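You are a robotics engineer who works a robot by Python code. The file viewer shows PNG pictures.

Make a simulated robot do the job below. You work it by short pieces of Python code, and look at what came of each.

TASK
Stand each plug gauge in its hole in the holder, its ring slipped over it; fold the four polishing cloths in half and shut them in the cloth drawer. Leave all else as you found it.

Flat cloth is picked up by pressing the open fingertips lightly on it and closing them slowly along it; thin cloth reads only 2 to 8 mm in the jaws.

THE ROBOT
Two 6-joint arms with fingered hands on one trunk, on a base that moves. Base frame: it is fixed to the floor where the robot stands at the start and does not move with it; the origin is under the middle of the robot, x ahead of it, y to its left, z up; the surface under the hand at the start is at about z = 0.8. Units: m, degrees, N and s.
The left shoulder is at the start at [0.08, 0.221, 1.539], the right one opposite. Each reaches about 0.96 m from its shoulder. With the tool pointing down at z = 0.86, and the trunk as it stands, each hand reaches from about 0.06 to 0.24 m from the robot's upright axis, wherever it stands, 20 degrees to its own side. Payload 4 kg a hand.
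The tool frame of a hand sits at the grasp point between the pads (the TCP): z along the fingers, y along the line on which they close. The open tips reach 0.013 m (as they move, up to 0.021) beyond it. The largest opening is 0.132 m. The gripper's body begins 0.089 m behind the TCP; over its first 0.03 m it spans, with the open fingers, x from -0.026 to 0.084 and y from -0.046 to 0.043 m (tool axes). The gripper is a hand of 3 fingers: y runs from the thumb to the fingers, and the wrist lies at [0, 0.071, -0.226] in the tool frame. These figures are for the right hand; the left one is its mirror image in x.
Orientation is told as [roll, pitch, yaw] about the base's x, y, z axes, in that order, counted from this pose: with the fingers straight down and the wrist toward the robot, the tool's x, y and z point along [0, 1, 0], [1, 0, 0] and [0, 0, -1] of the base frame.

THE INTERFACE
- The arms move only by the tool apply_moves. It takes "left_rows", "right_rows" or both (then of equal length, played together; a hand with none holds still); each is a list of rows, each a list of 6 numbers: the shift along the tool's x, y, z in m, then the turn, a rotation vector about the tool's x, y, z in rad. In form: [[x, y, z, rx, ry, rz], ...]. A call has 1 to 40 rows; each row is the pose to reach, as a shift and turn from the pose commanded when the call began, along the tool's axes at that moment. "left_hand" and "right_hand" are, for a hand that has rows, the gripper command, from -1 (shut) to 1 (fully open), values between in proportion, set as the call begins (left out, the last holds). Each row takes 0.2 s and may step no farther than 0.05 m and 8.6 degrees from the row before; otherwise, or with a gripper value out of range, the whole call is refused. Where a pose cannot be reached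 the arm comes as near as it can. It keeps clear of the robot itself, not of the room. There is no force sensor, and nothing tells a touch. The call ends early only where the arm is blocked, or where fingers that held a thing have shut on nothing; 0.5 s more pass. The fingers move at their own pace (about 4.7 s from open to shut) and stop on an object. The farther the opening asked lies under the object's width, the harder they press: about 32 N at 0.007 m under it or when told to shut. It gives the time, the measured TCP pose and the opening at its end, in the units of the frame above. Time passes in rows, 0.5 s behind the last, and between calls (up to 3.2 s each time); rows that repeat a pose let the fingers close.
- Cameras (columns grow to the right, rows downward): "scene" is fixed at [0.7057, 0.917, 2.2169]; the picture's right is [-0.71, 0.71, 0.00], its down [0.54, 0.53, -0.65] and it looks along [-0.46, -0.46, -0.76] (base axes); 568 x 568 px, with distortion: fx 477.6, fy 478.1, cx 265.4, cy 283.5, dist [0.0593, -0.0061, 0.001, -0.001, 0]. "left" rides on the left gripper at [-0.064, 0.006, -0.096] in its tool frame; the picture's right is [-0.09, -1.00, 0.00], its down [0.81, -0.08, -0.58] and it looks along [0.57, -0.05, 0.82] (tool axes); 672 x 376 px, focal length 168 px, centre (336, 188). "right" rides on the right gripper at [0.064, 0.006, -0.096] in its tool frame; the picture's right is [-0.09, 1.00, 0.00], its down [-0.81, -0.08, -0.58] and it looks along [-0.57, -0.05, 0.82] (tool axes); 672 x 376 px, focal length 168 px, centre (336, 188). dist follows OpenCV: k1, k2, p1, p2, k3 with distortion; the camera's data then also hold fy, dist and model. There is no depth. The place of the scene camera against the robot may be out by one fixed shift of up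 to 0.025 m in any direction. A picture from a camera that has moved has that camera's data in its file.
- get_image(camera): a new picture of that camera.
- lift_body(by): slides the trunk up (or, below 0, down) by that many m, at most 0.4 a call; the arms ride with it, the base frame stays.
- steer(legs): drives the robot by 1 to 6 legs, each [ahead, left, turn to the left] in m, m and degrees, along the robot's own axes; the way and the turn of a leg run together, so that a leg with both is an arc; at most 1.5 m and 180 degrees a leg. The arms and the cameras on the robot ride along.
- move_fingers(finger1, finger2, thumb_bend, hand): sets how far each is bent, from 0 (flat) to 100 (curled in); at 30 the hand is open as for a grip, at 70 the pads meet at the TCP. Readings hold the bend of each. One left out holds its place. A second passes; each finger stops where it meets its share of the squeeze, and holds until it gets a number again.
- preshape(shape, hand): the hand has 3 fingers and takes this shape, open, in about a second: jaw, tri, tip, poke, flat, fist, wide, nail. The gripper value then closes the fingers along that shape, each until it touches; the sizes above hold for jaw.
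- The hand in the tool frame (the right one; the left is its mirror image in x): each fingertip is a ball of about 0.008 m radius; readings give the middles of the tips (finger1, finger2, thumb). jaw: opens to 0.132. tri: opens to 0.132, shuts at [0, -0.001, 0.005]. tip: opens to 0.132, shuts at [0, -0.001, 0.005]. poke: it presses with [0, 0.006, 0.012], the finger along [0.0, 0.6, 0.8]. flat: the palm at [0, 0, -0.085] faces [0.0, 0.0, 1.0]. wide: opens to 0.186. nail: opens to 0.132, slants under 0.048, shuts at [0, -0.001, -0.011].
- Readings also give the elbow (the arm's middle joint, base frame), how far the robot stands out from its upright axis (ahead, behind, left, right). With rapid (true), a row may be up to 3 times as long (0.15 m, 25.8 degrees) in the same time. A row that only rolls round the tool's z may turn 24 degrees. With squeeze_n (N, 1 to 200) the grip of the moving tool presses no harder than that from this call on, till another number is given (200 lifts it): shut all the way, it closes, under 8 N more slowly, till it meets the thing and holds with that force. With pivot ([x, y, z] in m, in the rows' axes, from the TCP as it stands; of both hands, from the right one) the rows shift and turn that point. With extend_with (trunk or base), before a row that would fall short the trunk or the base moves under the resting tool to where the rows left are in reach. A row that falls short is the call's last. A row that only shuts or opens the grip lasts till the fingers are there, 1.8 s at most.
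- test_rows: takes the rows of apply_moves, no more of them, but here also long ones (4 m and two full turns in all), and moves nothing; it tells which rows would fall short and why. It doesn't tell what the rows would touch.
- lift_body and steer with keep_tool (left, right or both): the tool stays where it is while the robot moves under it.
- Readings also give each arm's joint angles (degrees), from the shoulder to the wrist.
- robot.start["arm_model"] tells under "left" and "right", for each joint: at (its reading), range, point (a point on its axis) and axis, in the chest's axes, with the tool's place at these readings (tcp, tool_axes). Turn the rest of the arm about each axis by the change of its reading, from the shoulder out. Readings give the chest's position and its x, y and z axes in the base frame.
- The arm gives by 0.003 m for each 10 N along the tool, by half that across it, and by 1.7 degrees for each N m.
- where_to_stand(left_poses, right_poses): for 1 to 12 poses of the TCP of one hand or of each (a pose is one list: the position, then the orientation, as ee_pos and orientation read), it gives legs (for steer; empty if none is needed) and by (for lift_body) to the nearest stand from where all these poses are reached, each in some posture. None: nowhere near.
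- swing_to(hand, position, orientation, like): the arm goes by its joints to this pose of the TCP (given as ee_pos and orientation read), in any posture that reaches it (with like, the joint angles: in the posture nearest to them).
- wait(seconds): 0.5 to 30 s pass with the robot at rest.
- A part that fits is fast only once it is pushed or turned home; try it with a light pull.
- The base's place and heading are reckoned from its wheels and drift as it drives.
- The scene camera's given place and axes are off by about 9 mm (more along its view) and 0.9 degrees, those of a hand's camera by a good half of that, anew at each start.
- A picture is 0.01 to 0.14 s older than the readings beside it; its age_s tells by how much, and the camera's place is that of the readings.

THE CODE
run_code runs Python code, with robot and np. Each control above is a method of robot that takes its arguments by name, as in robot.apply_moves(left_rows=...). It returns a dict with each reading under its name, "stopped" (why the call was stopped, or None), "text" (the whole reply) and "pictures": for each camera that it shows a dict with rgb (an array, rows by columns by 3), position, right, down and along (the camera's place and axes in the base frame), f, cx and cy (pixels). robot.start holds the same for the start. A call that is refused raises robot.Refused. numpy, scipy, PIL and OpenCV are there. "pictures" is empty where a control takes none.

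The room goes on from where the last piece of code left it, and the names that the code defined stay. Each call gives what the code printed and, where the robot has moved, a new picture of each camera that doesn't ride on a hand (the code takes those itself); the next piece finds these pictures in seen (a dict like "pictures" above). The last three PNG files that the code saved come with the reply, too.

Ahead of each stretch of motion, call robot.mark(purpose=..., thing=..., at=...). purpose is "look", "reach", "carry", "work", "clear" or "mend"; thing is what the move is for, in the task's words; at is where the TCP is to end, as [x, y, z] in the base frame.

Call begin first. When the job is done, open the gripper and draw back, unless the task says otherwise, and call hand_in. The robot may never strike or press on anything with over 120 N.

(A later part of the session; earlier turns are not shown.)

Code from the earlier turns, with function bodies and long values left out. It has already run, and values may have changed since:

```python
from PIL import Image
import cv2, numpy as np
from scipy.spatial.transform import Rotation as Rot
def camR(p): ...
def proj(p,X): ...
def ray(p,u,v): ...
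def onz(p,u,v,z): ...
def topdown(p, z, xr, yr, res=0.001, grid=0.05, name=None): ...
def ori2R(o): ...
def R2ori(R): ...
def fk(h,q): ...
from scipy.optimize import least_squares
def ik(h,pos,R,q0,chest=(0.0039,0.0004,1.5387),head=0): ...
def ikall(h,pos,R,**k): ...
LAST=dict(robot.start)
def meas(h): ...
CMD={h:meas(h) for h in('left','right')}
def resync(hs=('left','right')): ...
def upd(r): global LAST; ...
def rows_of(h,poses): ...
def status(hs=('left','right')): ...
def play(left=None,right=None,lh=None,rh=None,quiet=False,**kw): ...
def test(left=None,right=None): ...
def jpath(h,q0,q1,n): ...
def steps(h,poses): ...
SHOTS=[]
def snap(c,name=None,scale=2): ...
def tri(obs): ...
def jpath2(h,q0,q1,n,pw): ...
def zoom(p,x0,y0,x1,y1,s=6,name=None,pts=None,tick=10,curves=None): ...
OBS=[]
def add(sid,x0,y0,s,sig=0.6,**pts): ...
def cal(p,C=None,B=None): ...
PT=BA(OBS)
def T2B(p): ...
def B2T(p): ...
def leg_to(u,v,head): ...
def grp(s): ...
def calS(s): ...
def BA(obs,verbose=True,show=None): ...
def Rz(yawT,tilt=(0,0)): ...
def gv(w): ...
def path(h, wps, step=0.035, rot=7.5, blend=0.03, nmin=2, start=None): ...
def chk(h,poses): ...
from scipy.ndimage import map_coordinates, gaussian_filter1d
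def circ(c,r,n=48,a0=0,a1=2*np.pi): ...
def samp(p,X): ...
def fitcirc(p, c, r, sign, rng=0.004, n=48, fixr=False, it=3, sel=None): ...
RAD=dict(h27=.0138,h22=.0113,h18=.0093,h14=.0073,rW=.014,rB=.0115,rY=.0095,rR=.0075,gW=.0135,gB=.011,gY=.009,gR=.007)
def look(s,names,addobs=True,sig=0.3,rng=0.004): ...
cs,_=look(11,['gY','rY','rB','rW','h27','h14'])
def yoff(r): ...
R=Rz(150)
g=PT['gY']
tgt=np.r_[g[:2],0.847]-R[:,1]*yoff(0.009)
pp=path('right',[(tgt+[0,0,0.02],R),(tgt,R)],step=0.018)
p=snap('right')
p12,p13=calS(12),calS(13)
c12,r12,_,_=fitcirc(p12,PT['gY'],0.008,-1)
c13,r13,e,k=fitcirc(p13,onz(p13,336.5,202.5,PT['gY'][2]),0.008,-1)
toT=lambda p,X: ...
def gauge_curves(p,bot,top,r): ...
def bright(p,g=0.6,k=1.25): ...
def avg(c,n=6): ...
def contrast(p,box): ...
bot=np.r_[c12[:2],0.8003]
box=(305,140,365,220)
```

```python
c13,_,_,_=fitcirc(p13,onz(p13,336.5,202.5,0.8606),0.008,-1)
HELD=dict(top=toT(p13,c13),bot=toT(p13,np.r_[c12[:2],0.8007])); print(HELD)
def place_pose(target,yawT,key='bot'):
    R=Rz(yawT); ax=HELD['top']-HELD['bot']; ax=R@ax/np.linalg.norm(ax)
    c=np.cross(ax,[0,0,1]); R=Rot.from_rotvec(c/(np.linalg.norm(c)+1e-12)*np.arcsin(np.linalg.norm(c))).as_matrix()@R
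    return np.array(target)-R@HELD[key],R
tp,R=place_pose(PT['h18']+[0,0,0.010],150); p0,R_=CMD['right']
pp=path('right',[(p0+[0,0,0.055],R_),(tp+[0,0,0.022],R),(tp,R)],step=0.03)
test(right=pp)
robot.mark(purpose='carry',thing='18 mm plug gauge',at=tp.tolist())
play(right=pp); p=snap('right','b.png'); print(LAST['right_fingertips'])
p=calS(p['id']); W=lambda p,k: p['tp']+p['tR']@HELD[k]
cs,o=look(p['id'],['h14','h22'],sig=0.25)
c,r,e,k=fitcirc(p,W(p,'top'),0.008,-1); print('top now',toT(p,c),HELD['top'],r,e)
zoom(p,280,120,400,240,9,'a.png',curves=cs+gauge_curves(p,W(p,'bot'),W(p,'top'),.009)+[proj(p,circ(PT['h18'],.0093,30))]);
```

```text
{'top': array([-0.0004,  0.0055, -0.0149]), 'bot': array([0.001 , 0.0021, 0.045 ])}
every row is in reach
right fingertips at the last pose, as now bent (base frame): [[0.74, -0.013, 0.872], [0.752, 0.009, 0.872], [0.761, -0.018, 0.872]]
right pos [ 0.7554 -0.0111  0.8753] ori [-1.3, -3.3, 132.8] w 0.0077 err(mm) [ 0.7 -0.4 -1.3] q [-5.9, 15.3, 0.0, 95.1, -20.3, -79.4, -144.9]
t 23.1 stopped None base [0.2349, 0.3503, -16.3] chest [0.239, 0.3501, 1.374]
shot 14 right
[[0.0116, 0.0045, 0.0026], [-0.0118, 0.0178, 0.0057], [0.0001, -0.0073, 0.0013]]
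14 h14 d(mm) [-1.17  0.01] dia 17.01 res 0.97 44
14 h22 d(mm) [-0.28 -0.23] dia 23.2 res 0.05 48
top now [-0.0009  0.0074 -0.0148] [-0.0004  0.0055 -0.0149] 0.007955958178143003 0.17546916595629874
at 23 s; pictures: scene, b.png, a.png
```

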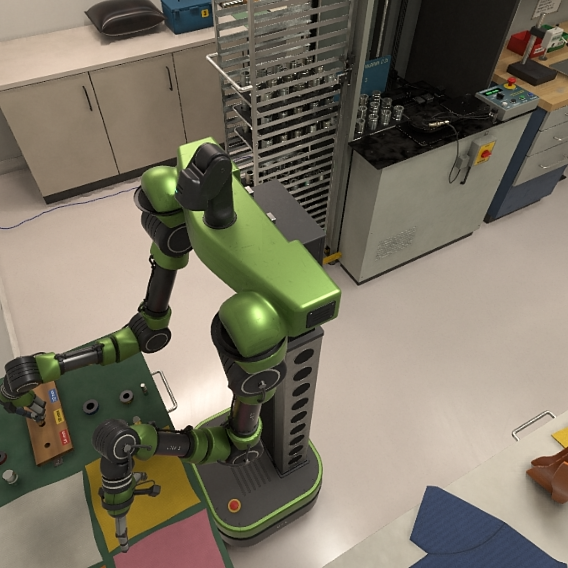

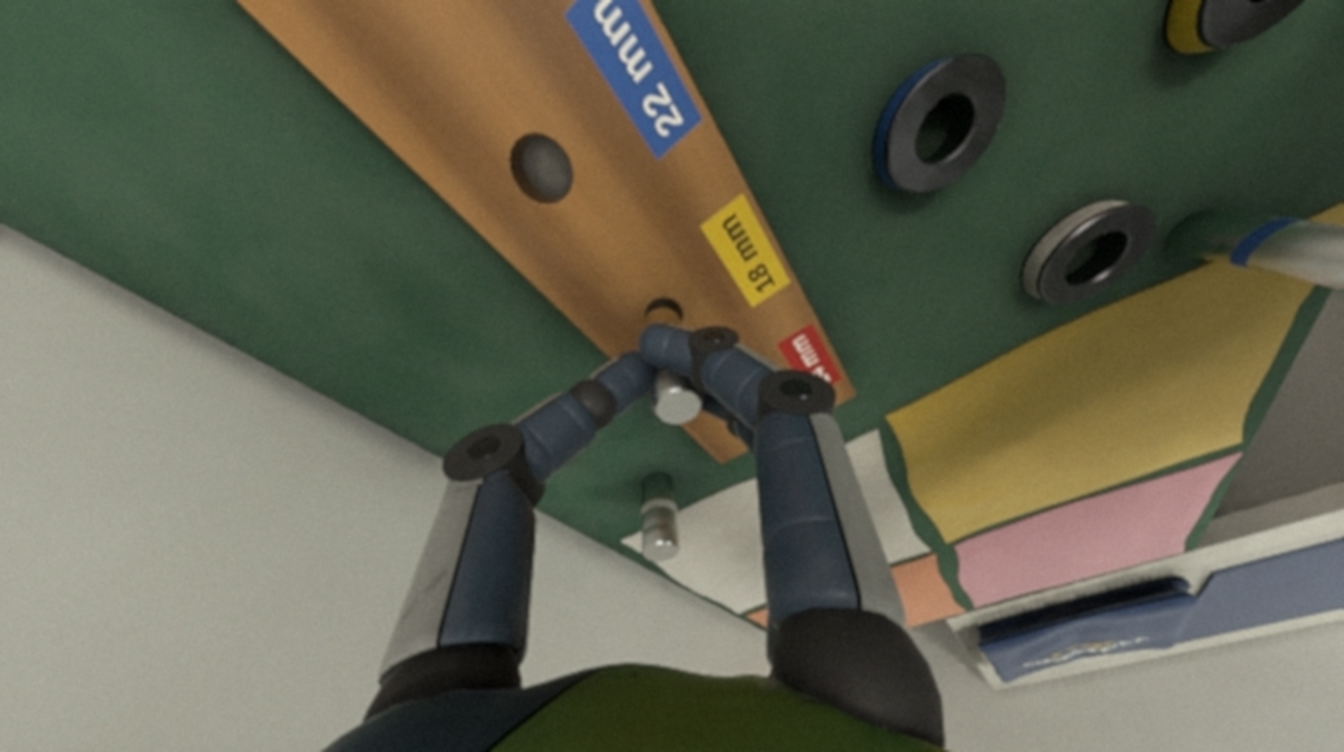

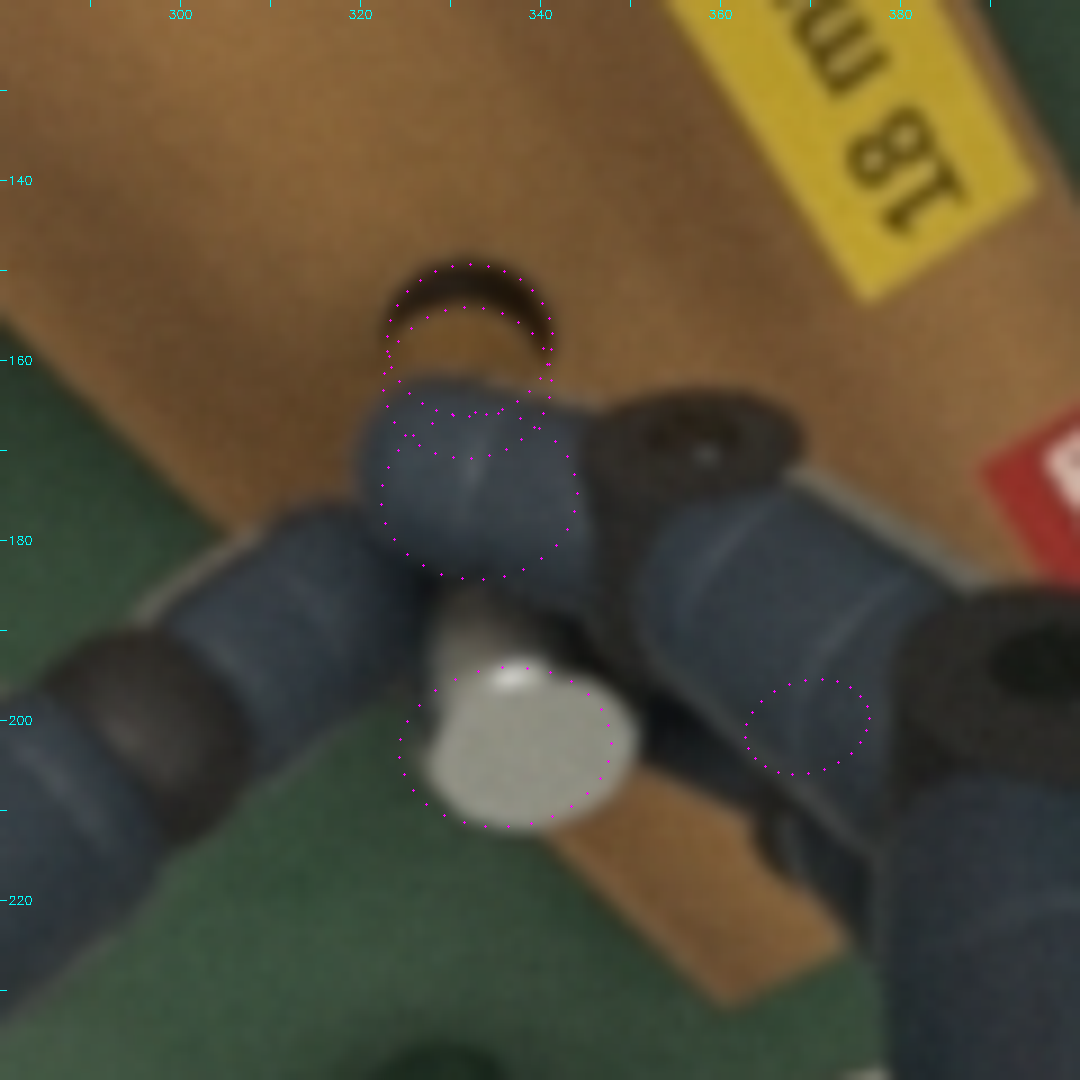

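```python
OBS[:]=[o for o in OBS if not(o[0]==14 and o[1]=='h14')]
def facing(p,c,half):
    a=np.arctan2(*(p['position']-c)[1::-1]); return lambda w: np.abs((w-a+np.pi)%(2*np.pi)-np.pi)<np.radians(half)
p=snap('right'); p=calS(p['id'])
ch,rh,e,k=fitcirc(p,PT['h18'],0.0095,1,rng=0.0025,n=90,fixr=True,sel=facing(p,PT['h18'],75)); print('hole',ch-PT['h18'],e,k)
b=W(p,'bot')+[0,0,0.001]
cb,rb,e,k=fitcirc(p,b,0.009,-1,rng=0.0025,n=90,fixr=True,sel=facing(p,b,55)); print('foot',cb-b,e,k,cb-ch)
ct,r,e,k=fitcirc(p,W(p,'top'),0.008,-1); print('top',toT(p,ct),ct-ch)
print(robot.wait.__doc__)
zoom(contrast(p,(315,140,350,170)),315,140,350,170,25,'a.png',curves=[proj(p,circ(ch,.0095,40)),proj(p,circ(cb,.009,40))]);
```

```text
shot 15 right
hole [ 0.0001 -0.0004  0.    ] 0.07960418309403 38
foot [ 0.0001 -0.0007  0.    ] 0.08455768125178229 28 [ 0.0007 -0.0007  0.0097]
top [-0.0009  0.0073 -0.0148] [-0.0002  0.0016  0.0687]
None
at 23 s; pictures: a.png
```

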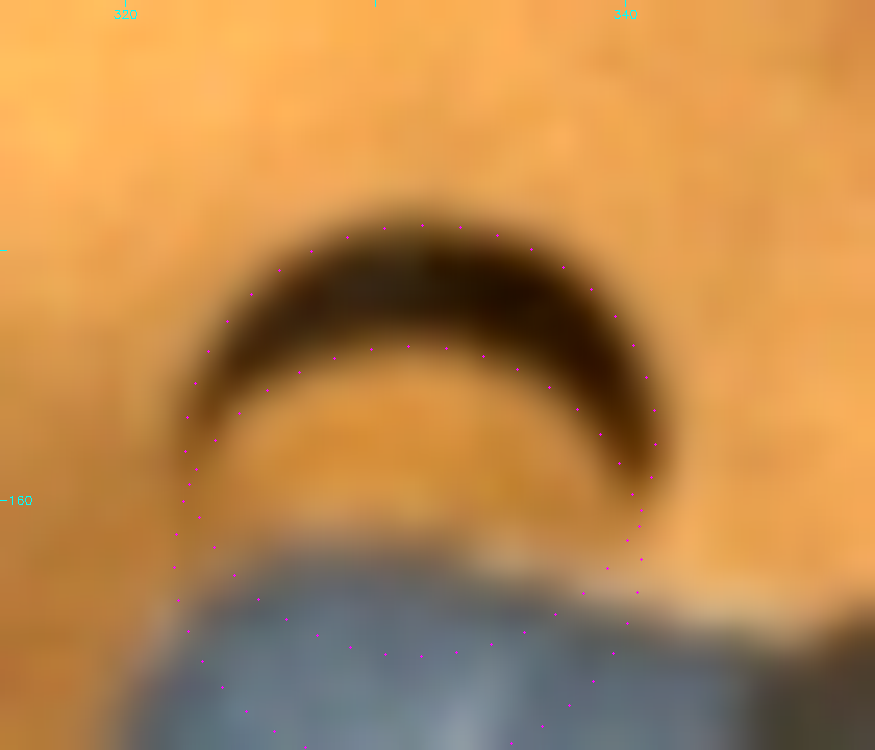

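```python
HELD=dict(top=toT(p,ct),bot=toT(p,cb-[0,0,0.001])); H=ch.copy()
def cmd_for(h,tp,R):
    pm,Rm=meas(h); pc,Rc=CMD[h]; return tp-(pm-pc), Rc@Rm.T@R
pp=[cmd_for('right',*place_pose(H+[0,0,dz],150)) for dz in(0.005,0.002,-0.001,-0.004,-0.007)]
robot.mark(purpose='carry',thing='18 mm plug gauge',at=pp[-1][0].tolist())
play(right=pp); p=calS(snap('right')['id']); print(LAST['right_fingertips'])
ct,r,e,k=fitcirc(p,W(p,'top'),0.008,-1); print('top',toT(p,ct),ct-H)
zoom(p,280,120,400,240,7,'a.png',curves=[proj(p,circ(H,.0095,30))]);
```

```text
right pos [ 0.7549 -0.0123  0.8593] ori [-2.3, -5.4, 133.4] w 0.0084 err(mm) [ 0.2 -0.6 -1.3] q [-4.7, 15.4, 0.0, 92.5, -17.7, -77.9, -145.4]
t 25.0 stopped None base [0.2349, 0.3503, -16.3] chest [0.2391, 0.35, 1.3739]
shot 16 right
[[0.0116, 0.0045, 0.0026], [-0.0118, 0.0178, 0.0057], [0.0001, -0.0073, 0.0013]]
top [-0.0015  0.0073 -0.0147] [-0.0002  0.0002  0.053 ]
at 25 s; pictures: scene, a.png
```

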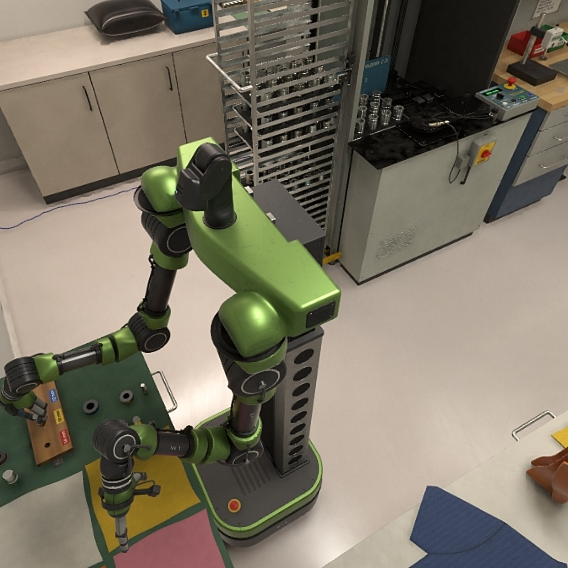

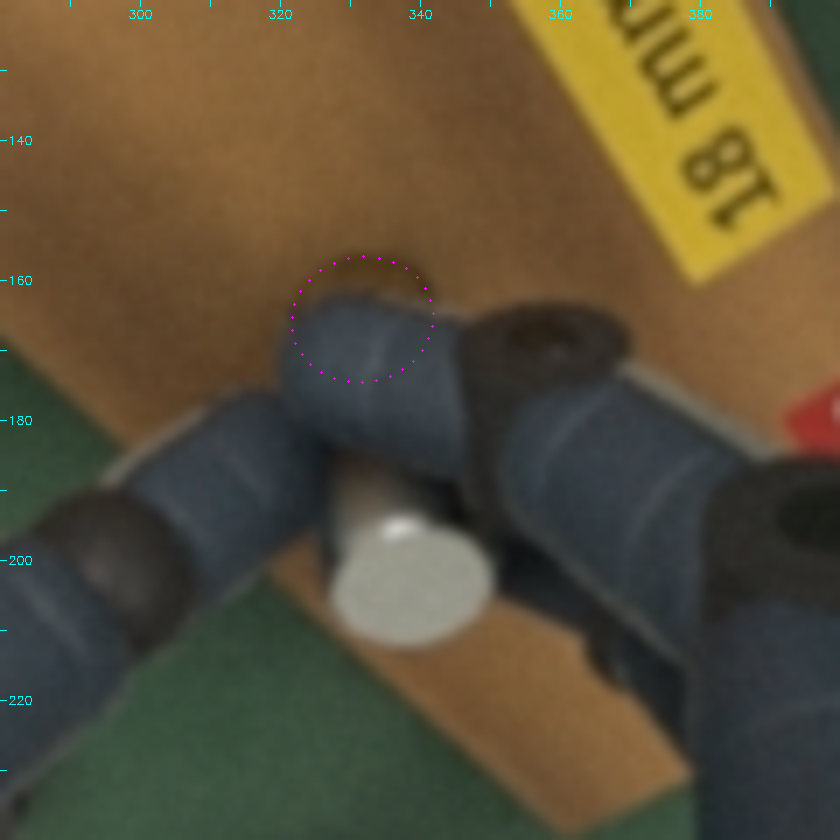

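```python
p0,R=CMD['right']
pp=[(p0-[0,0,d],R) for d in(0.005,0.009,0.012,0.014)]
play(right=pp); p=calS(snap('right')['id']); print(LAST['right_fingertips'])
ct,r,e,k=fitcirc(p,W(p,'top'),0.008,-1); print('top',toT(p,ct),ct-H)
```

```text
right pos [ 0.755  -0.0121  0.848 ] ori [-2.3, -5.3, 133.4] w 0.0077 err(mm) [ 0.3 -0.4  1.4] q [-4.8, 15.1, 0.0, 90.9, -17.8, -76.0, -144.8]
t 26.1 stopped None base [0.2349, 0.3503, -16.3] chest [0.2387, 0.3502, 1.3741]
shot 17 right
[[0.0116, 0.0045, 0.0026], [-0.0118, 0.0178, 0.0057], [0.0001, -0.0073, 0.0013]]
top [-0.0015  0.0073 -0.0147] [-0.      0.0005  0.0417]
at 26 s; pictures: scene
```

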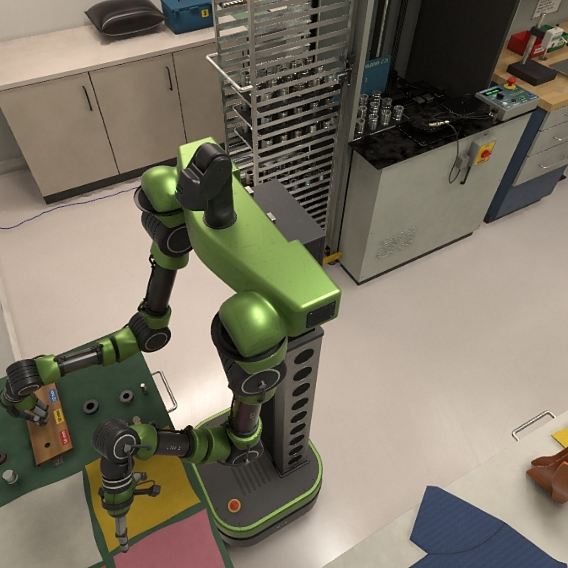

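```python
p0,R0_=CMD['right']
robot.mark(purpose='clear',thing='18 mm plug gauge',at=(p0+[0,0,0.05]).tolist())
play(right=[(p0+[0,0,0.001],R0_)],rh=gv(0.045),squeeze_n=200)
R=Rz(155); g=PT['gB']; tgt=np.r_[g[:2],0.884]-R[:,1]*0.002
pp=path('right',[(p0+[0,0,0.058],R0_),(tgt+[0,0,0.022],R),(tgt,R)],step=0.03)
test(right=pp)
```

```text
right pos [ 0.7545 -0.0123  0.8471] ori [-2.3, -5.4, 133.4] w 0.0167 err(mm) [-0.2 -0.6 -0.5] q [-4.7, 15.0, 0.0, 91.0, -17.8, -76.0, -144.8]
t 26.9 stopped None base [0.2349, 0.3503, -16.3] chest [0.239, 0.35, 1.3739]
every row is in reach
right fingertips at the last pose, as now bent (base frame): [[0.538, 0.2, 0.879], [0.545, 0.226, 0.877], [0.565, 0.191, 0.88]]
at 27 s; pictures: scene
```

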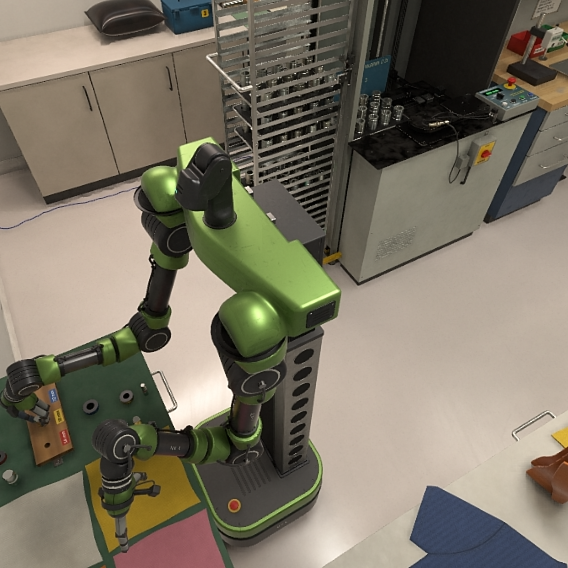

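```python
r=robot.get_image(camera='right'); print(r['text'][:600])
p=calS(snap('right')['id']); zoom(p,260,120,420,240,6,'a.png');
```

```text
taken
shot 18 right
at 27 s; pictures: a.png
```

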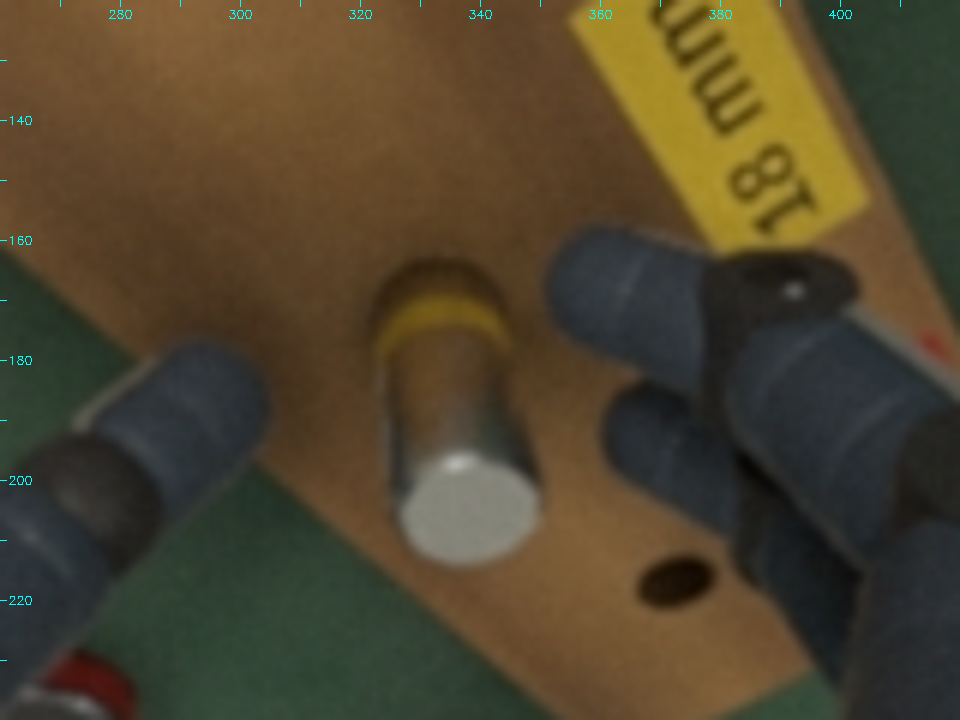

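```python
PT['GY']=np.r_[H[:2],0.8634]; RAD['GY']=0.008
def look(s,names,addobs=True,sig=0.3,rng=0.004):
    p=calS(s); cs=[]; out={}
    for n in names:
        c,r,e,k=fitcirc(p,PT[n],RAD[n],-1 if n[0] in'gG' else 1,rng=rng); cs.append(proj(p,circ(c,r,24))); out[n]=c
        good=e<0.4 and k>40 and abs(r-RAD[n])<0.0013
        print(s,n,'d(mm)',np.round((c-PT[n])[:2]*1000,2),'dia',round(r*2000,2),'res',round(e,2),k,'' if good else 'BAD')
        if addobs and good:
            OBS[:]=[o for o in OBS if not(o[0]==s and o[1]==n)]; u,v=proj(p,c)[0]; OBS.append((s,n,u,v,sig))
    return cs,out
RAD.update(gY=.008,gR=.006,gB=.010,gW=.0125,h27=.0138,h22=.0113,h18=.0093,h14=.0072,rW=.0137,rB=.0113,rY=.0093,rR=.0072)
look(18,['GY','h14','h22','rB']); look(14,['rB','rW'])
robot.mark(purpose='reach',thing='22 mm plug gauge',at=tgt.tolist())
play(right=pp,rh=gv(0.05)); p=snap('right','b.png'); print(LAST['right_fingertips'])
cs,o=look(p['id'],['gB'])
zoom(p,260,120,420,240,6,'a.png',curves=cs);
```

```text
18 GY d(mm) [0.34 0.45] dia 15.66 res 0.08 48 
18 h14 d(mm) [ 0.12 -0.33] dia 13.98 res 0.14 48 
18 h22 d(mm) [-0.44 -0.24] dia 23.39 res 0.03 48 
18 rB d(mm) [ 0.68 -0.43] dia 22.68 res 0.22 48 
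14 rB d(mm) [ 0.89 -0.64] dia 22.7 res 0.27 48 
14 rW d(mm) [0.92 0.33] dia 26.91 res 0.32 47 
right pos [0.5541 0.2019 0.8837] ori [-0.1, 0.0, 137.9] w 0.0502 err(mm) [ 0.2  0.  -0.3] q [-44.7, -12.2, 0.0, 127.2, -37.5, -97.1, -120.8]
t 30.5 stopped None base [0.2349, 0.3503, -16.3] chest [0.2381, 0.3506, 1.374]
shot 19 right
[[0.0116, 0.0325, 0.0053], [-0.0133, 0.033, 0.0048], [0.0, -0.034, 0.0036]]
19 gB d(mm) [-0.53 -0.39] dia 19.82 res 0.19 48
at 31 s; pictures: scene, b.png, a.png
```

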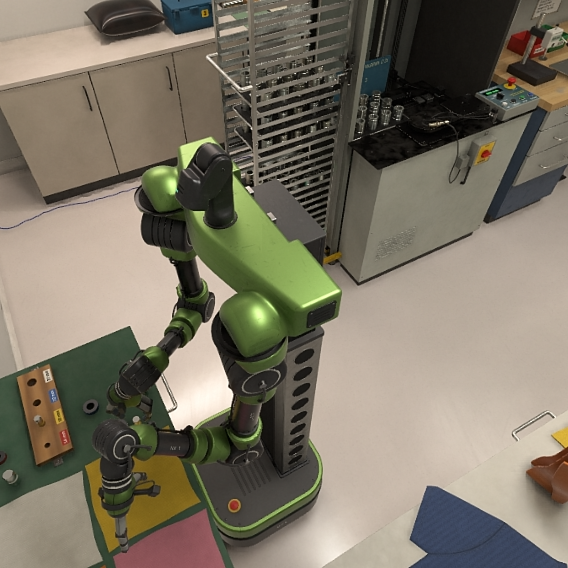

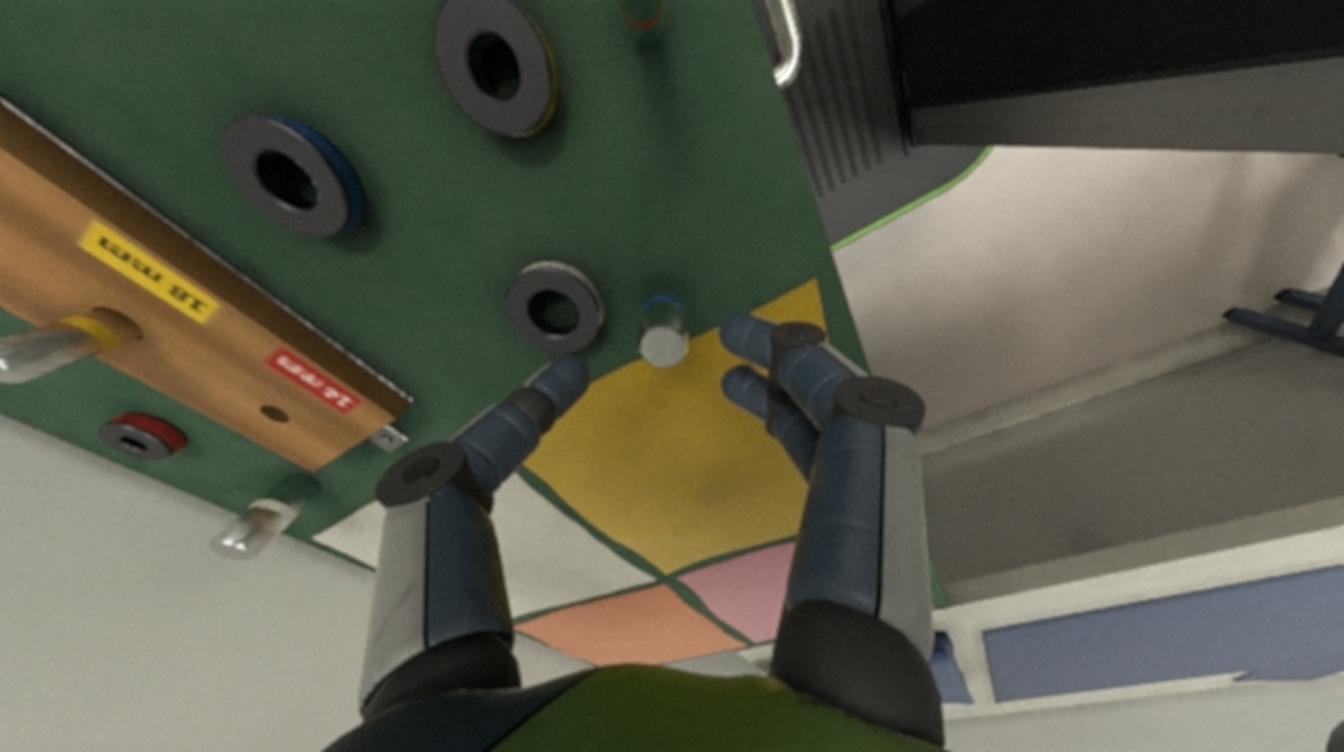

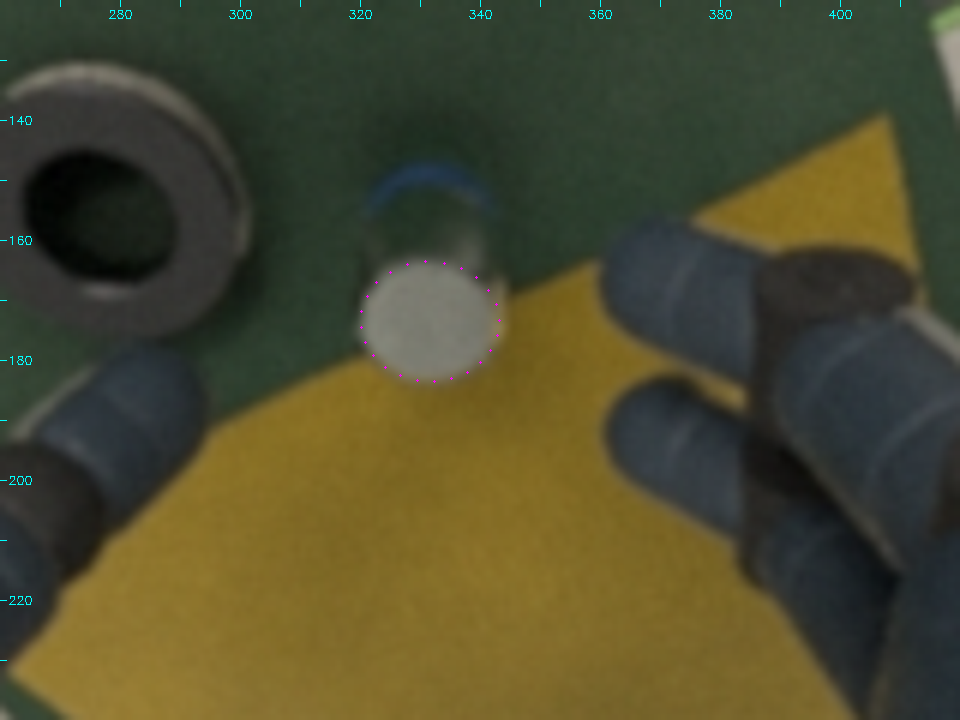

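```python
look(19,['rW','rY','rB','h14'])
BA(OBS,show=[19,18,14,12])
p=calS(19); g,_,_,_=fitcirc(p,PT['gB'],0.010,-1); print(g,PT['gB'])
R=Rz(155); tgt=np.r_[g[:2],0.846]-R[:,1]*(yoff(0.011)+0.0005)-R[:,0]*0.0012
tp,Rc=cmd_for('right',tgt,R)
pp=path('right',[(tp,Rc)],step=0.018)
robot.mark(purpose='reach',thing='22 mm plug gauge',at=tgt.tolist())
play(right=pp,rh=gv(0.036)); pa=calS(snap('right')['id'])
play(right=[pp[-1]]*2,rh=gv(0.0115)); pb=calS(snap('right')['id']); print(LAST['right_fingertips'])
ca,ra,_,_=fitcirc(pa,g,0.010,-1); cb,rb,_,_=fitcirc(pb,ca,0.010,-1); print(toT(pa,ca),toT(pb,cb),ra,rb,cb-ca)
Image.fromarray(np.hstack([zoom(pa,280,130,390,240,6),zoom(pb,280,130,390,240,6)])).save('a.png')
```

```text
19 rW d(mm) [-0.53  0.24] dia 27.2 res 0.22 48 
19 rY d(mm) [-0.43  0.35] dia 18.93 res 0.18 48 
19 rB d(mm) [-0.48  0.  ] dia 21.99 res 0.24 48 
19 h14 d(mm) [-1.17 -0.15] dia 14.51 res 0.19 48 
12 {'gY': [0.0, 0.1], 'rY': [0.3, -0.1], 'rB': [-0.1, 0.2]}
14 {'h22': [0.1, -0.0], 'rB': [0.4, -0.1], 'rW': [-0.0, -0.4]}
18 {'h14': [0.1, -0.0], 'h22': [-0.1, 0.1], 'rB': [-0.1, -0.1]}
19 {'gB': [-0.0, 0.0], 'rW': [-0.1, 0.1], 'rY': [-0.3, 0.0], 'rB': [0.2, 0.1], 'h14': [0.0, 0.1]}
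left [-0.0034 -0.0036  0.005  -0.0037 -0.0067  0.0129 -0.0004] [0.001  0.001  0.0011 0.0022 0.0019 0.0015 0.002 ]
right [ 0.006  -0.003  -0.0089  0.0007  0.0033  0.0119 -0.0008] [0.0004 0.0007 0.0006 0.0009 0.0009 0.0007 0.0015]
scene [-0.0154  0.0053  0.0046 -0.0079  0.0002  0.0057  0.0004] [0.0085 0.0095 0.007  0.0059 0.0054 0.0039 0.003 ]
grp 0 [0.0043 0.0041 0.0052]
[0.5523 0.203  0.8597] [0.5524 0.203  0.8597]
right pos [0.5542 0.2023 0.8462] ori [0.0, 0.0, 137.9] w 0.035 err(mm) [-0.3 -0.2 -0.1] q [-44.7, -13.7, 0.0, 122.1, -37.2, -91.8, -116.8]
t 31.8 stopped None base [0.2349, 0.3503, -16.3] chest [0.2379, 0.3506, 1.374]
shot 20 right
right pos [0.555  0.2022 0.8455] ori [0.0, 0.0, 137.9] w 0.0189 err(mm) [ 0.5 -0.3 -0.8] q [-44.6, -13.7, 0.0, 121.9, -37.2, -91.6, -116.8]
t 33.4 stopped None base [0.2349, 0.3503, -16.3] chest [0.2379, 0.3506, 1.3739]
shot 21 right
[[0.0126, 0.0112, 0.0031], [-0.0124, 0.0161, 0.0054], [0.0001, -0.0135, 0.0012]]
[ 0.0005  0.0016 -0.0135] [-0.0006  0.0031 -0.0142] 0.009737768804404951 0.010164988628948879 [0.0004 0.0017 0.    ]
at 33 s; pictures: scene, a.png
```

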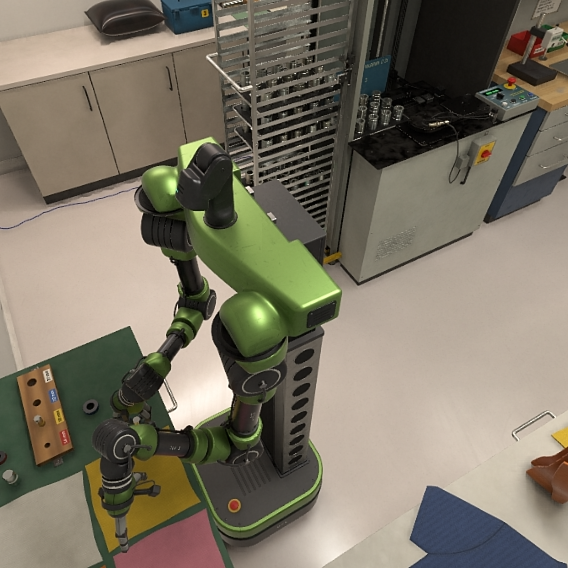

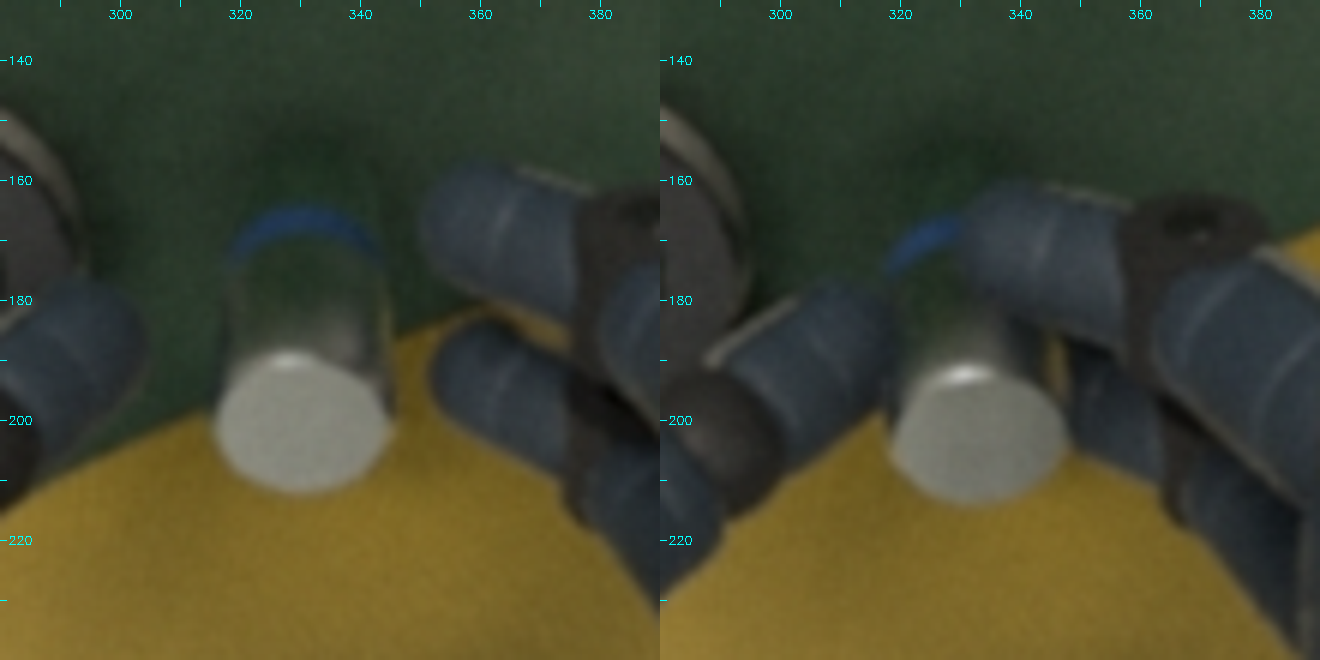

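```python
HELD=dict(top=toT(pb,cb),bot=toT(pb,np.r_[ca[:2],ca[2]-0.0598])); print(HELD)
def hover_check(hole,r,name='a.png',hr=None):
    global HELD
    p=calS(snap('right')['id']); print(LAST['right_fingertips'])
    ct,rr,e,k=fitcirc(p,W(p,'top'),r-0.001,-1); print('top',toT(p,ct),HELD['top'],rr,e)
    ch,rh,e,k=fitcirc(p,PT[hole],r+0.0005,1,rng=0.0025,n=90,fixr=True,sel=facing(p,PT[hole],75)); print('hole',ch-PT[hole],e,k)
    b=W(p,'bot')+[0,0,0.001]
    cb,rb,e,k=fitcirc(p,b,r,-1,rng=0.0025,n=90,fixr=True,sel=facing(p,b,55)); print('foot',cb-b,e,k,'foot-hole',cb-ch,'top-hole',ct-ch)
    box=(305,130,365,225); zoom(bright(p),*box,10,name,curves=[proj(p,circ(ch,r+.0005,40)),proj(p,circ(cb,r,40)),proj(p,circ(ct,r-.001,30))])
    return dict(top=toT(p,ct),bot=toT(p,cb-[0,0,0.001])),ch
tp,R=place_pose(PT['h22']+[0,0,0.011],150); p0,R_=CMD['right']
pp=path('right',[(p0+[0,0,0.06],R_),(tp+[0,0,0.028],R),(tp,R)],step=0.03)
test(right=pp)
robot.mark(purpose='carry',thing='22 mm plug gauge',at=tp.tolist())
play(right=pp); HN,H=hover_check('h22',0.011)
```

```text
{'top': array([-0.0006,  0.0031, -0.0142]), 'bot': array([0.0009, 0.0023, 0.0456])}
every row is in reach
right fingertips at the last pose, as now bent (base frame): [[0.715, -0.085, 0.874], [0.729, -0.065, 0.873], [0.74, -0.095, 0.876]]
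right pos [ 0.7313 -0.0852  0.8775] ori [-1.5, -1.1, 133.2] w 0.018 err(mm) [ 0.1 -0.6 -0.5] q [3.2, 13.5, 0.0, 97.5, -15.9, -75.2, -153.5]
t 37.1 stopped None base [0.2349, 0.3503, -16.3] chest [0.2389, 0.3498, 1.374]
shot 22 right
[[0.0126, 0.0112, 0.0031], [-0.0124, 0.0161, 0.0054], [0.0001, -0.0135, 0.0012]]
top [-0.0006  0.0029 -0.0142] [-0.0006  0.0031 -0.0142] 0.010167526937897433 0.1633310798517494
hole [ 0.0001 -0.0002  0.    ] 0.07940532716646953 38
foot [ 0.0021 -0.0014  0.    ] 0.10165151978943666 25 foot-hole [ 0.002  -0.0016  0.0115] top-hole [ 0.0002 -0.0006  0.0704]
at 37 s; pictures: scene, a.png
```

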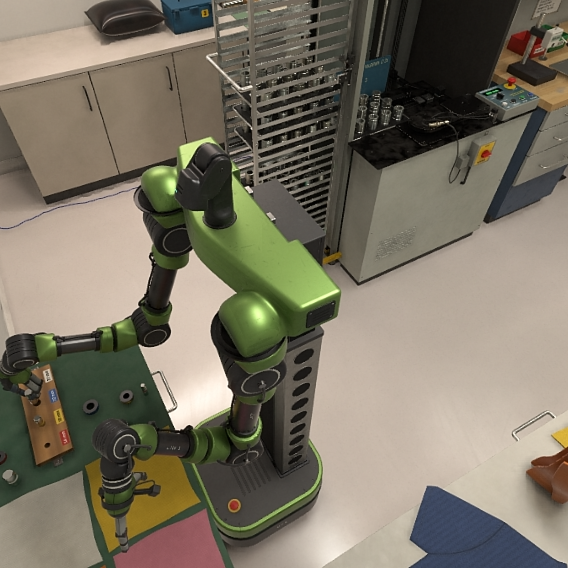

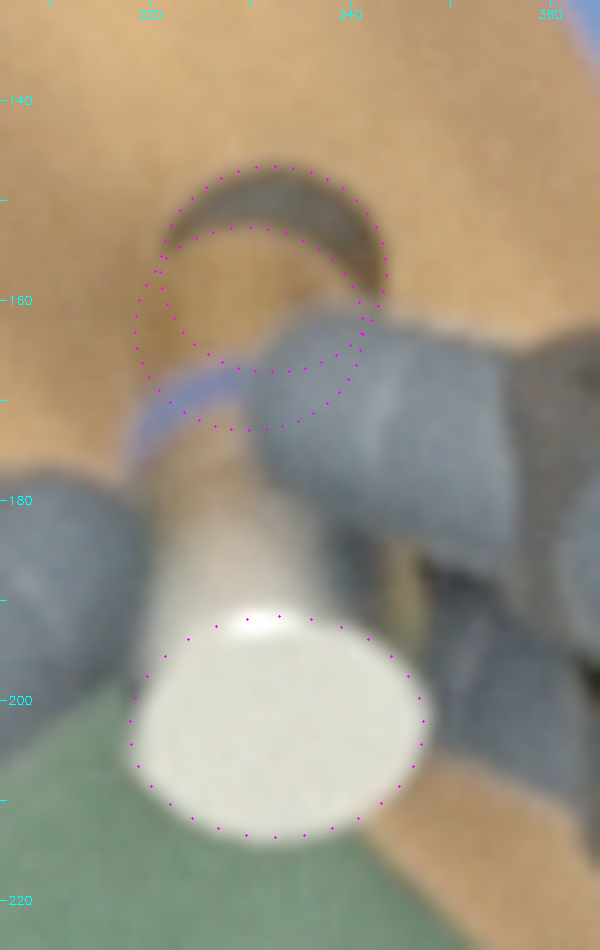

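```python
def insert(H,yaw,r):
    e0=(meas('right')[0]-CMD['right'][0])[2]
    pp=[cmd_for('right',*place_pose(H+[0,0,dz],yaw)) for dz in(0.006,0.003,0.0,-0.003,-0.006)]
    robot.mark(purpose='carry',thing='%d mm plug gauge'%round(r*2000),at=(pp[-1][0]-[0,0,0.0125]).tolist())
    play(right=pp); p=calS(snap('right')['id'])
    e1=(meas('right')[0]-CMD['right'][0])[2]
    ct,rr,e,k=fitcirc(p,W(p,'top'),r-.001,-1); d=toT(p,ct)-HELD['top']; print('defl',e1-e0,'top shift',d)
    if e1-e0>0.0015 or np.linalg.norm(d)>0.0015:
        zoom(p,280,120,400,240,7,'a.png'); print('NOT FREE'); return False
    p0,R=CMD['right']; play(right=[(p0-[0,0,d],R) for d in(0.005,0.009,0.012,0.0135)]); p=calS(snap('right')['id'])
    ct,rr,e,k=fitcirc(p,W(p,'top'),r-.001,-1); print('top',toT(p,ct),ct-H); zoom(p,280,120,400,240,7,'a.png'); return True
HELD=HN; insert(H,150,0.011)
```

```text
right pos [ 0.7307 -0.0844  0.8611] ori [-0.9, -2.6, 132.7] w 0.0177 err(mm) [ 0.1 -0.6 -0.3] q [3.2, 13.9, 0.0, 94.5, -16.2, -74.4, -152.7]
t 38.5 stopped None base [0.2349, 0.3503, -16.3] chest [0.2391, 0.3497, 1.3739]
shot 23 right
defl 0.00017853288356461938 top shift [-0.0001  0.0001  0.    ]
right pos [ 0.7305 -0.0845  0.8489] ori [-0.9, -2.5, 132.7] w 0.0177 err(mm) [-0.1 -0.7  1. ] q [3.2, 13.5, 0.0, 93.0, -16.3, -72.5, -152.1]
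t 39.6 stopped None base [0.2349, 0.3503, -16.3] chest [0.2389, 0.3499, 1.374]
shot 24 right
top [-0.001   0.0028 -0.0142] [0.0001 0.0001 0.0418]
at 40 s; pictures: scene, a.png
```

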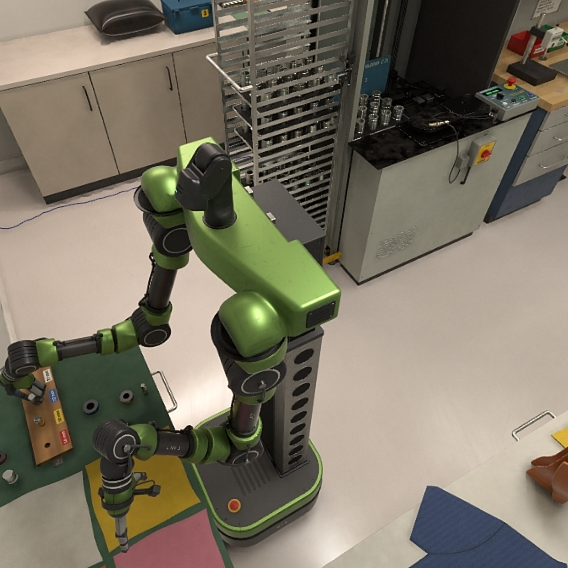

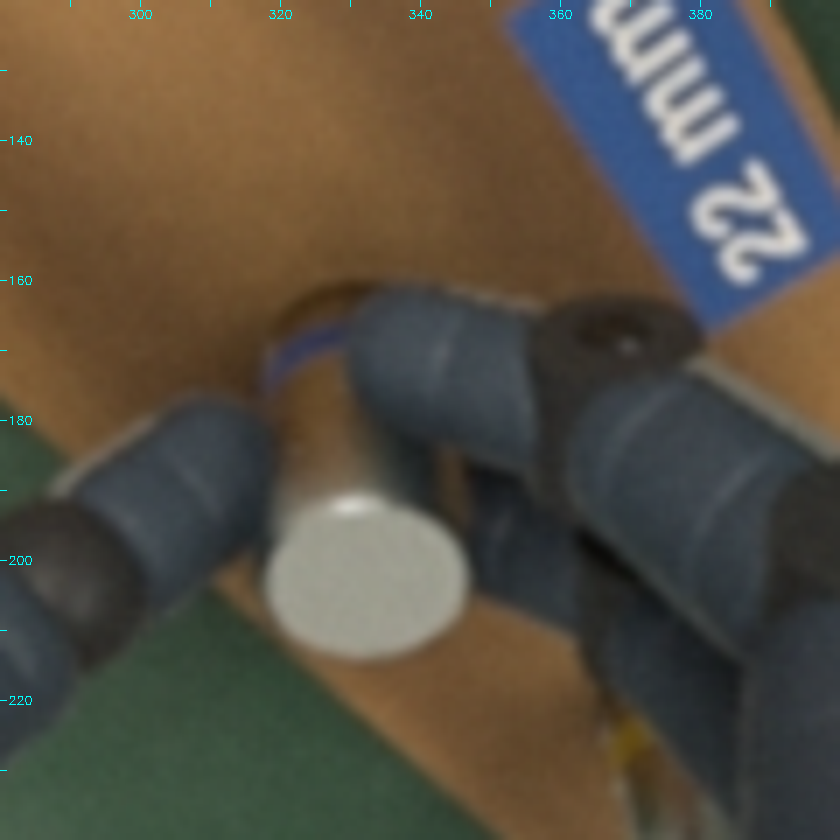

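```python
PT['GB']=np.r_[H[:2],0.8633]; RAD['GB']=0.010
def release(thing,w,dz=0.001):
    p0,R_=CMD['right']; robot.mark(purpose='clear',thing=thing,at=(p0+[0,0,0.05]).tolist())
    play(right=[(p0+[0,0,dz],R_)]*2,rh=gv(w),quiet=True); return p0,R_
p0,R_=release('22 mm plug gauge',0.045)
R=Rz(150); g=PT['gR']; tgt=np.r_[g[:2],0.884]-R[:,1]*0.003-R[:,0]*0.0016
pp=path('right',[(p0+[0,0,0.058],R_),(tgt+[0,0,0.02],R),(tgt,R)],step=0.03)
test(right=pp)
robot.mark(purpose='reach',thing='14 mm plug gauge',at=tgt.tolist())
play(right=pp,rh=gv(0.04)); p=snap('right','b.png'); print(LAST['right_fingertips'])
cs,o=look(p['id'],['gR','rW','rY'])
zoom(p,260,120,420,240,6,'a.png',curves=cs);
```

```text
every row is in reach
right fingertips at the last pose, as now bent (base frame): [[0.451, 0.134, 0.879], [0.467, 0.151, 0.878], [0.496, 0.102, 0.88]]
right pos [0.4775 0.1224 0.8836] ori [0.0, -0.2, 133.0] w 0.04 err(mm) [ 0.5 -0.5 -0.4] q [-34.5, -28.4, 0.0, 138.8, -35.4, -90.7, -122.0]
t 44.1 stopped None base [0.2349, 0.3503, -16.3] chest [0.2376, 0.3504, 1.374]
shot 25 right
[[0.0117, 0.0278, 0.0054], [-0.0113, 0.0278, 0.0057], [0.0001, -0.0282, 0.0041]]
25 gR d(mm) [0.21 0.4 ] dia 11.58 res 0.15 46 
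25 rW d(mm) [ 0.3  -0.01] dia 26.09 res 0.29 48 
25 rY d(mm) [-0.38 -0.06] dia 17.75 res 0.18 48
at 44 s; pictures: scene, b.png, a.png
```

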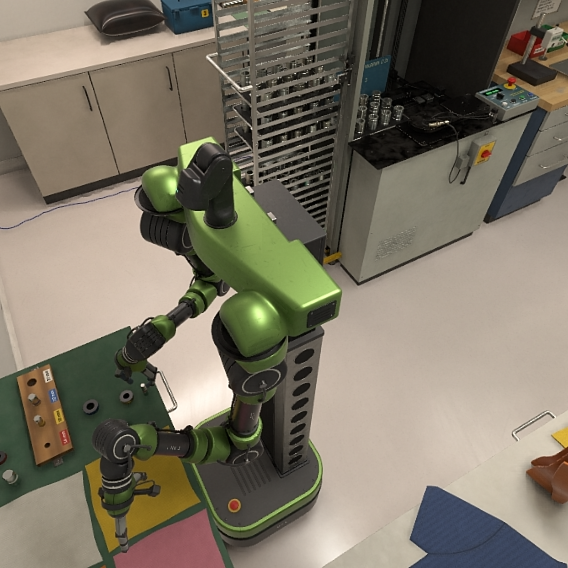

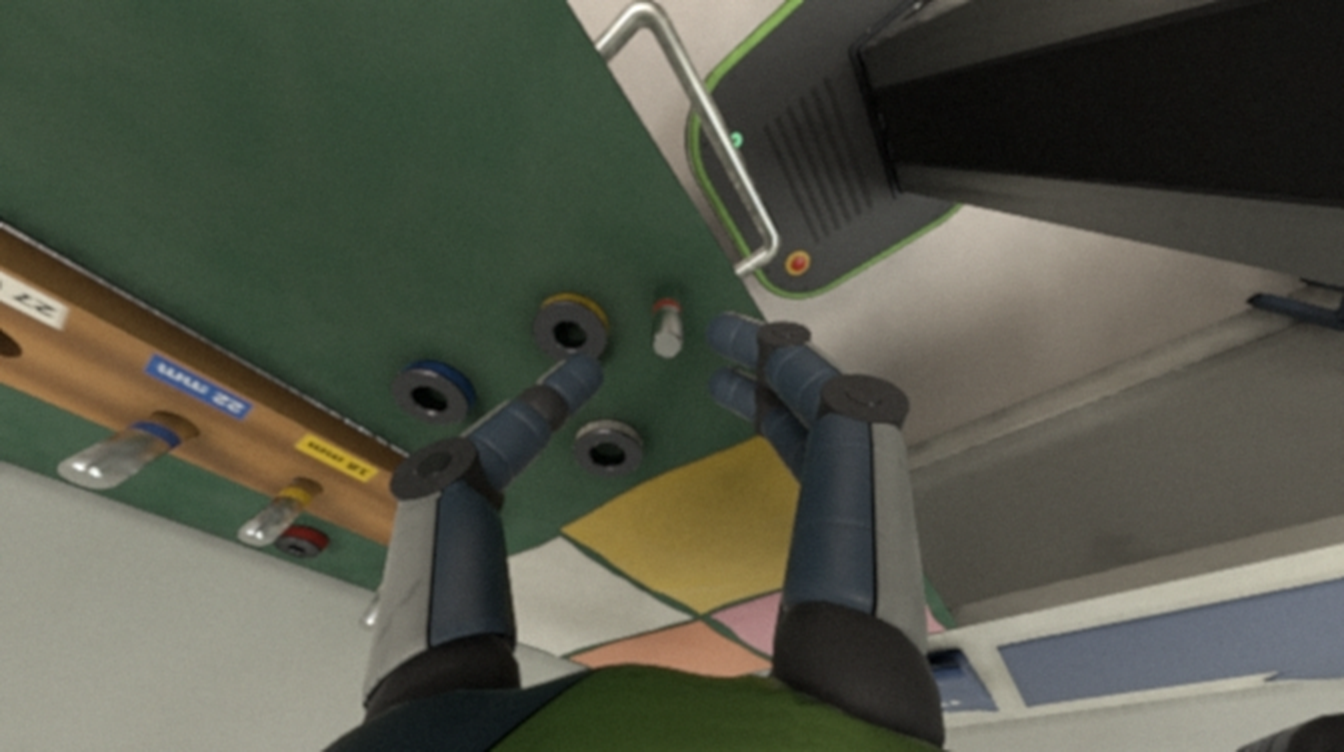

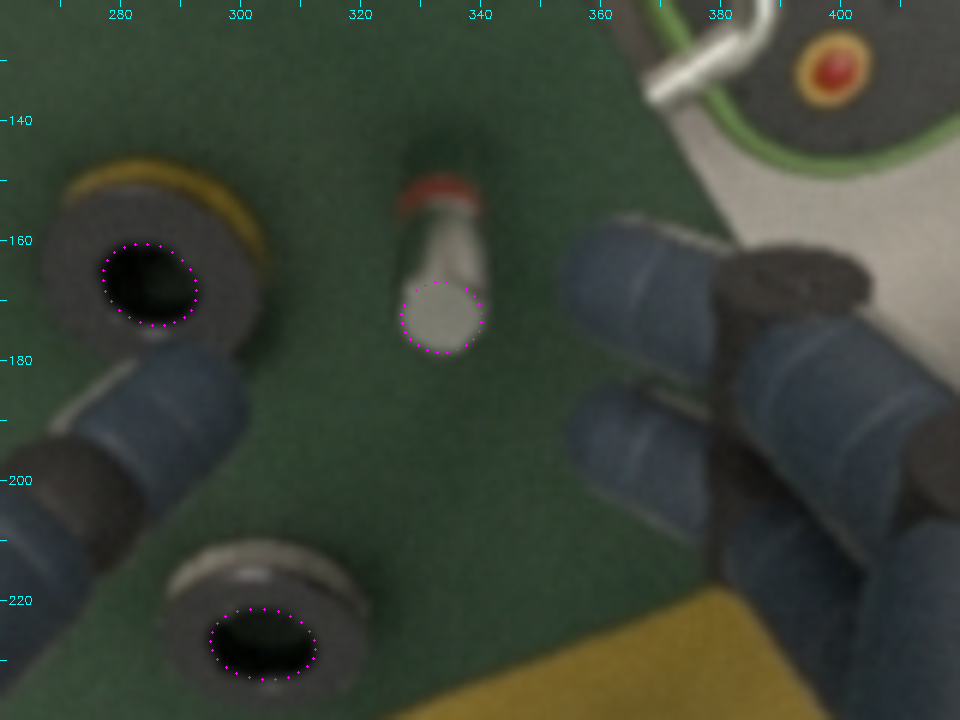

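```python
g=o['gR']; g[2]=0.86
R=Rz(150); tgt=np.r_[g[:2],0.846]-R[:,1]*0.003-R[:,0]*0.0014
tp,Rc=cmd_for('right',tgt,R)
pp=path('right',[(tp,Rc)],step=0.018)
robot.mark(purpose='reach',thing='14 mm plug gauge',at=tgt.tolist())
play(right=pp,rh=gv(0.026)); pa=calS(snap('right')['id'])
ca,ra,_,_=fitcirc(pa,g,0.006,-1); print(toT(pa,ca),ra)
play(right=[pp[-1]]*2,rh=gv(0.003),squeeze_n=14); pb=calS(snap('right')['id']); print(LAST['right_fingertips'])
cb,rb,_,_=fitcirc(pb,ca,0.006,-1); print(toT(pa,ca),toT(pb,cb),ra,rb,cb-ca)
Image.fromarray(np.hstack([zoom(pa,280,130,390,240,6),zoom(pb,280,130,390,240,6)])).save('a.png')
```

```text
right pos [0.4764 0.1234 0.8461] ori [0.1, 0.2, 133.1] w 0.0254 err(mm) [-0.3 -0.3 -0.3] q [-35.4, -29.9, 0.0, 133.2, -36.2, -85.2, -117.3]
t 45.5 stopped None base [0.2349, 0.3503, -16.3] chest [0.2374, 0.3504, 1.374]
shot 26 right
[ 0.0017  0.0023 -0.0139] 0.005938795908986028
right pos [0.4767 0.1235 0.846 ] ori [0.0, 0.2, 133.1] w 0.0077 err(mm) [ 0.  -0.2 -0.4] q [-35.4, -29.9, 0.0, 133.2, -36.2, -85.1, -117.2]
t 46.9 stopped None base [0.2349, 0.3503, -16.3] chest [0.2374, 0.3503, 1.3739]
shot 27 right
[[0.0121, 0.0081, 0.0037], [-0.0128, 0.0089, 0.0047], [0.0002, -0.0106, 0.0017]]
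[ 0.0017  0.0023 -0.0139] [ 0.0027  0.005  -0.014 ] 0.005938795908986028 0.006299462548802527 [-0.0023  0.0013  0.    ]
at 47 s; pictures: scene, a.png
```

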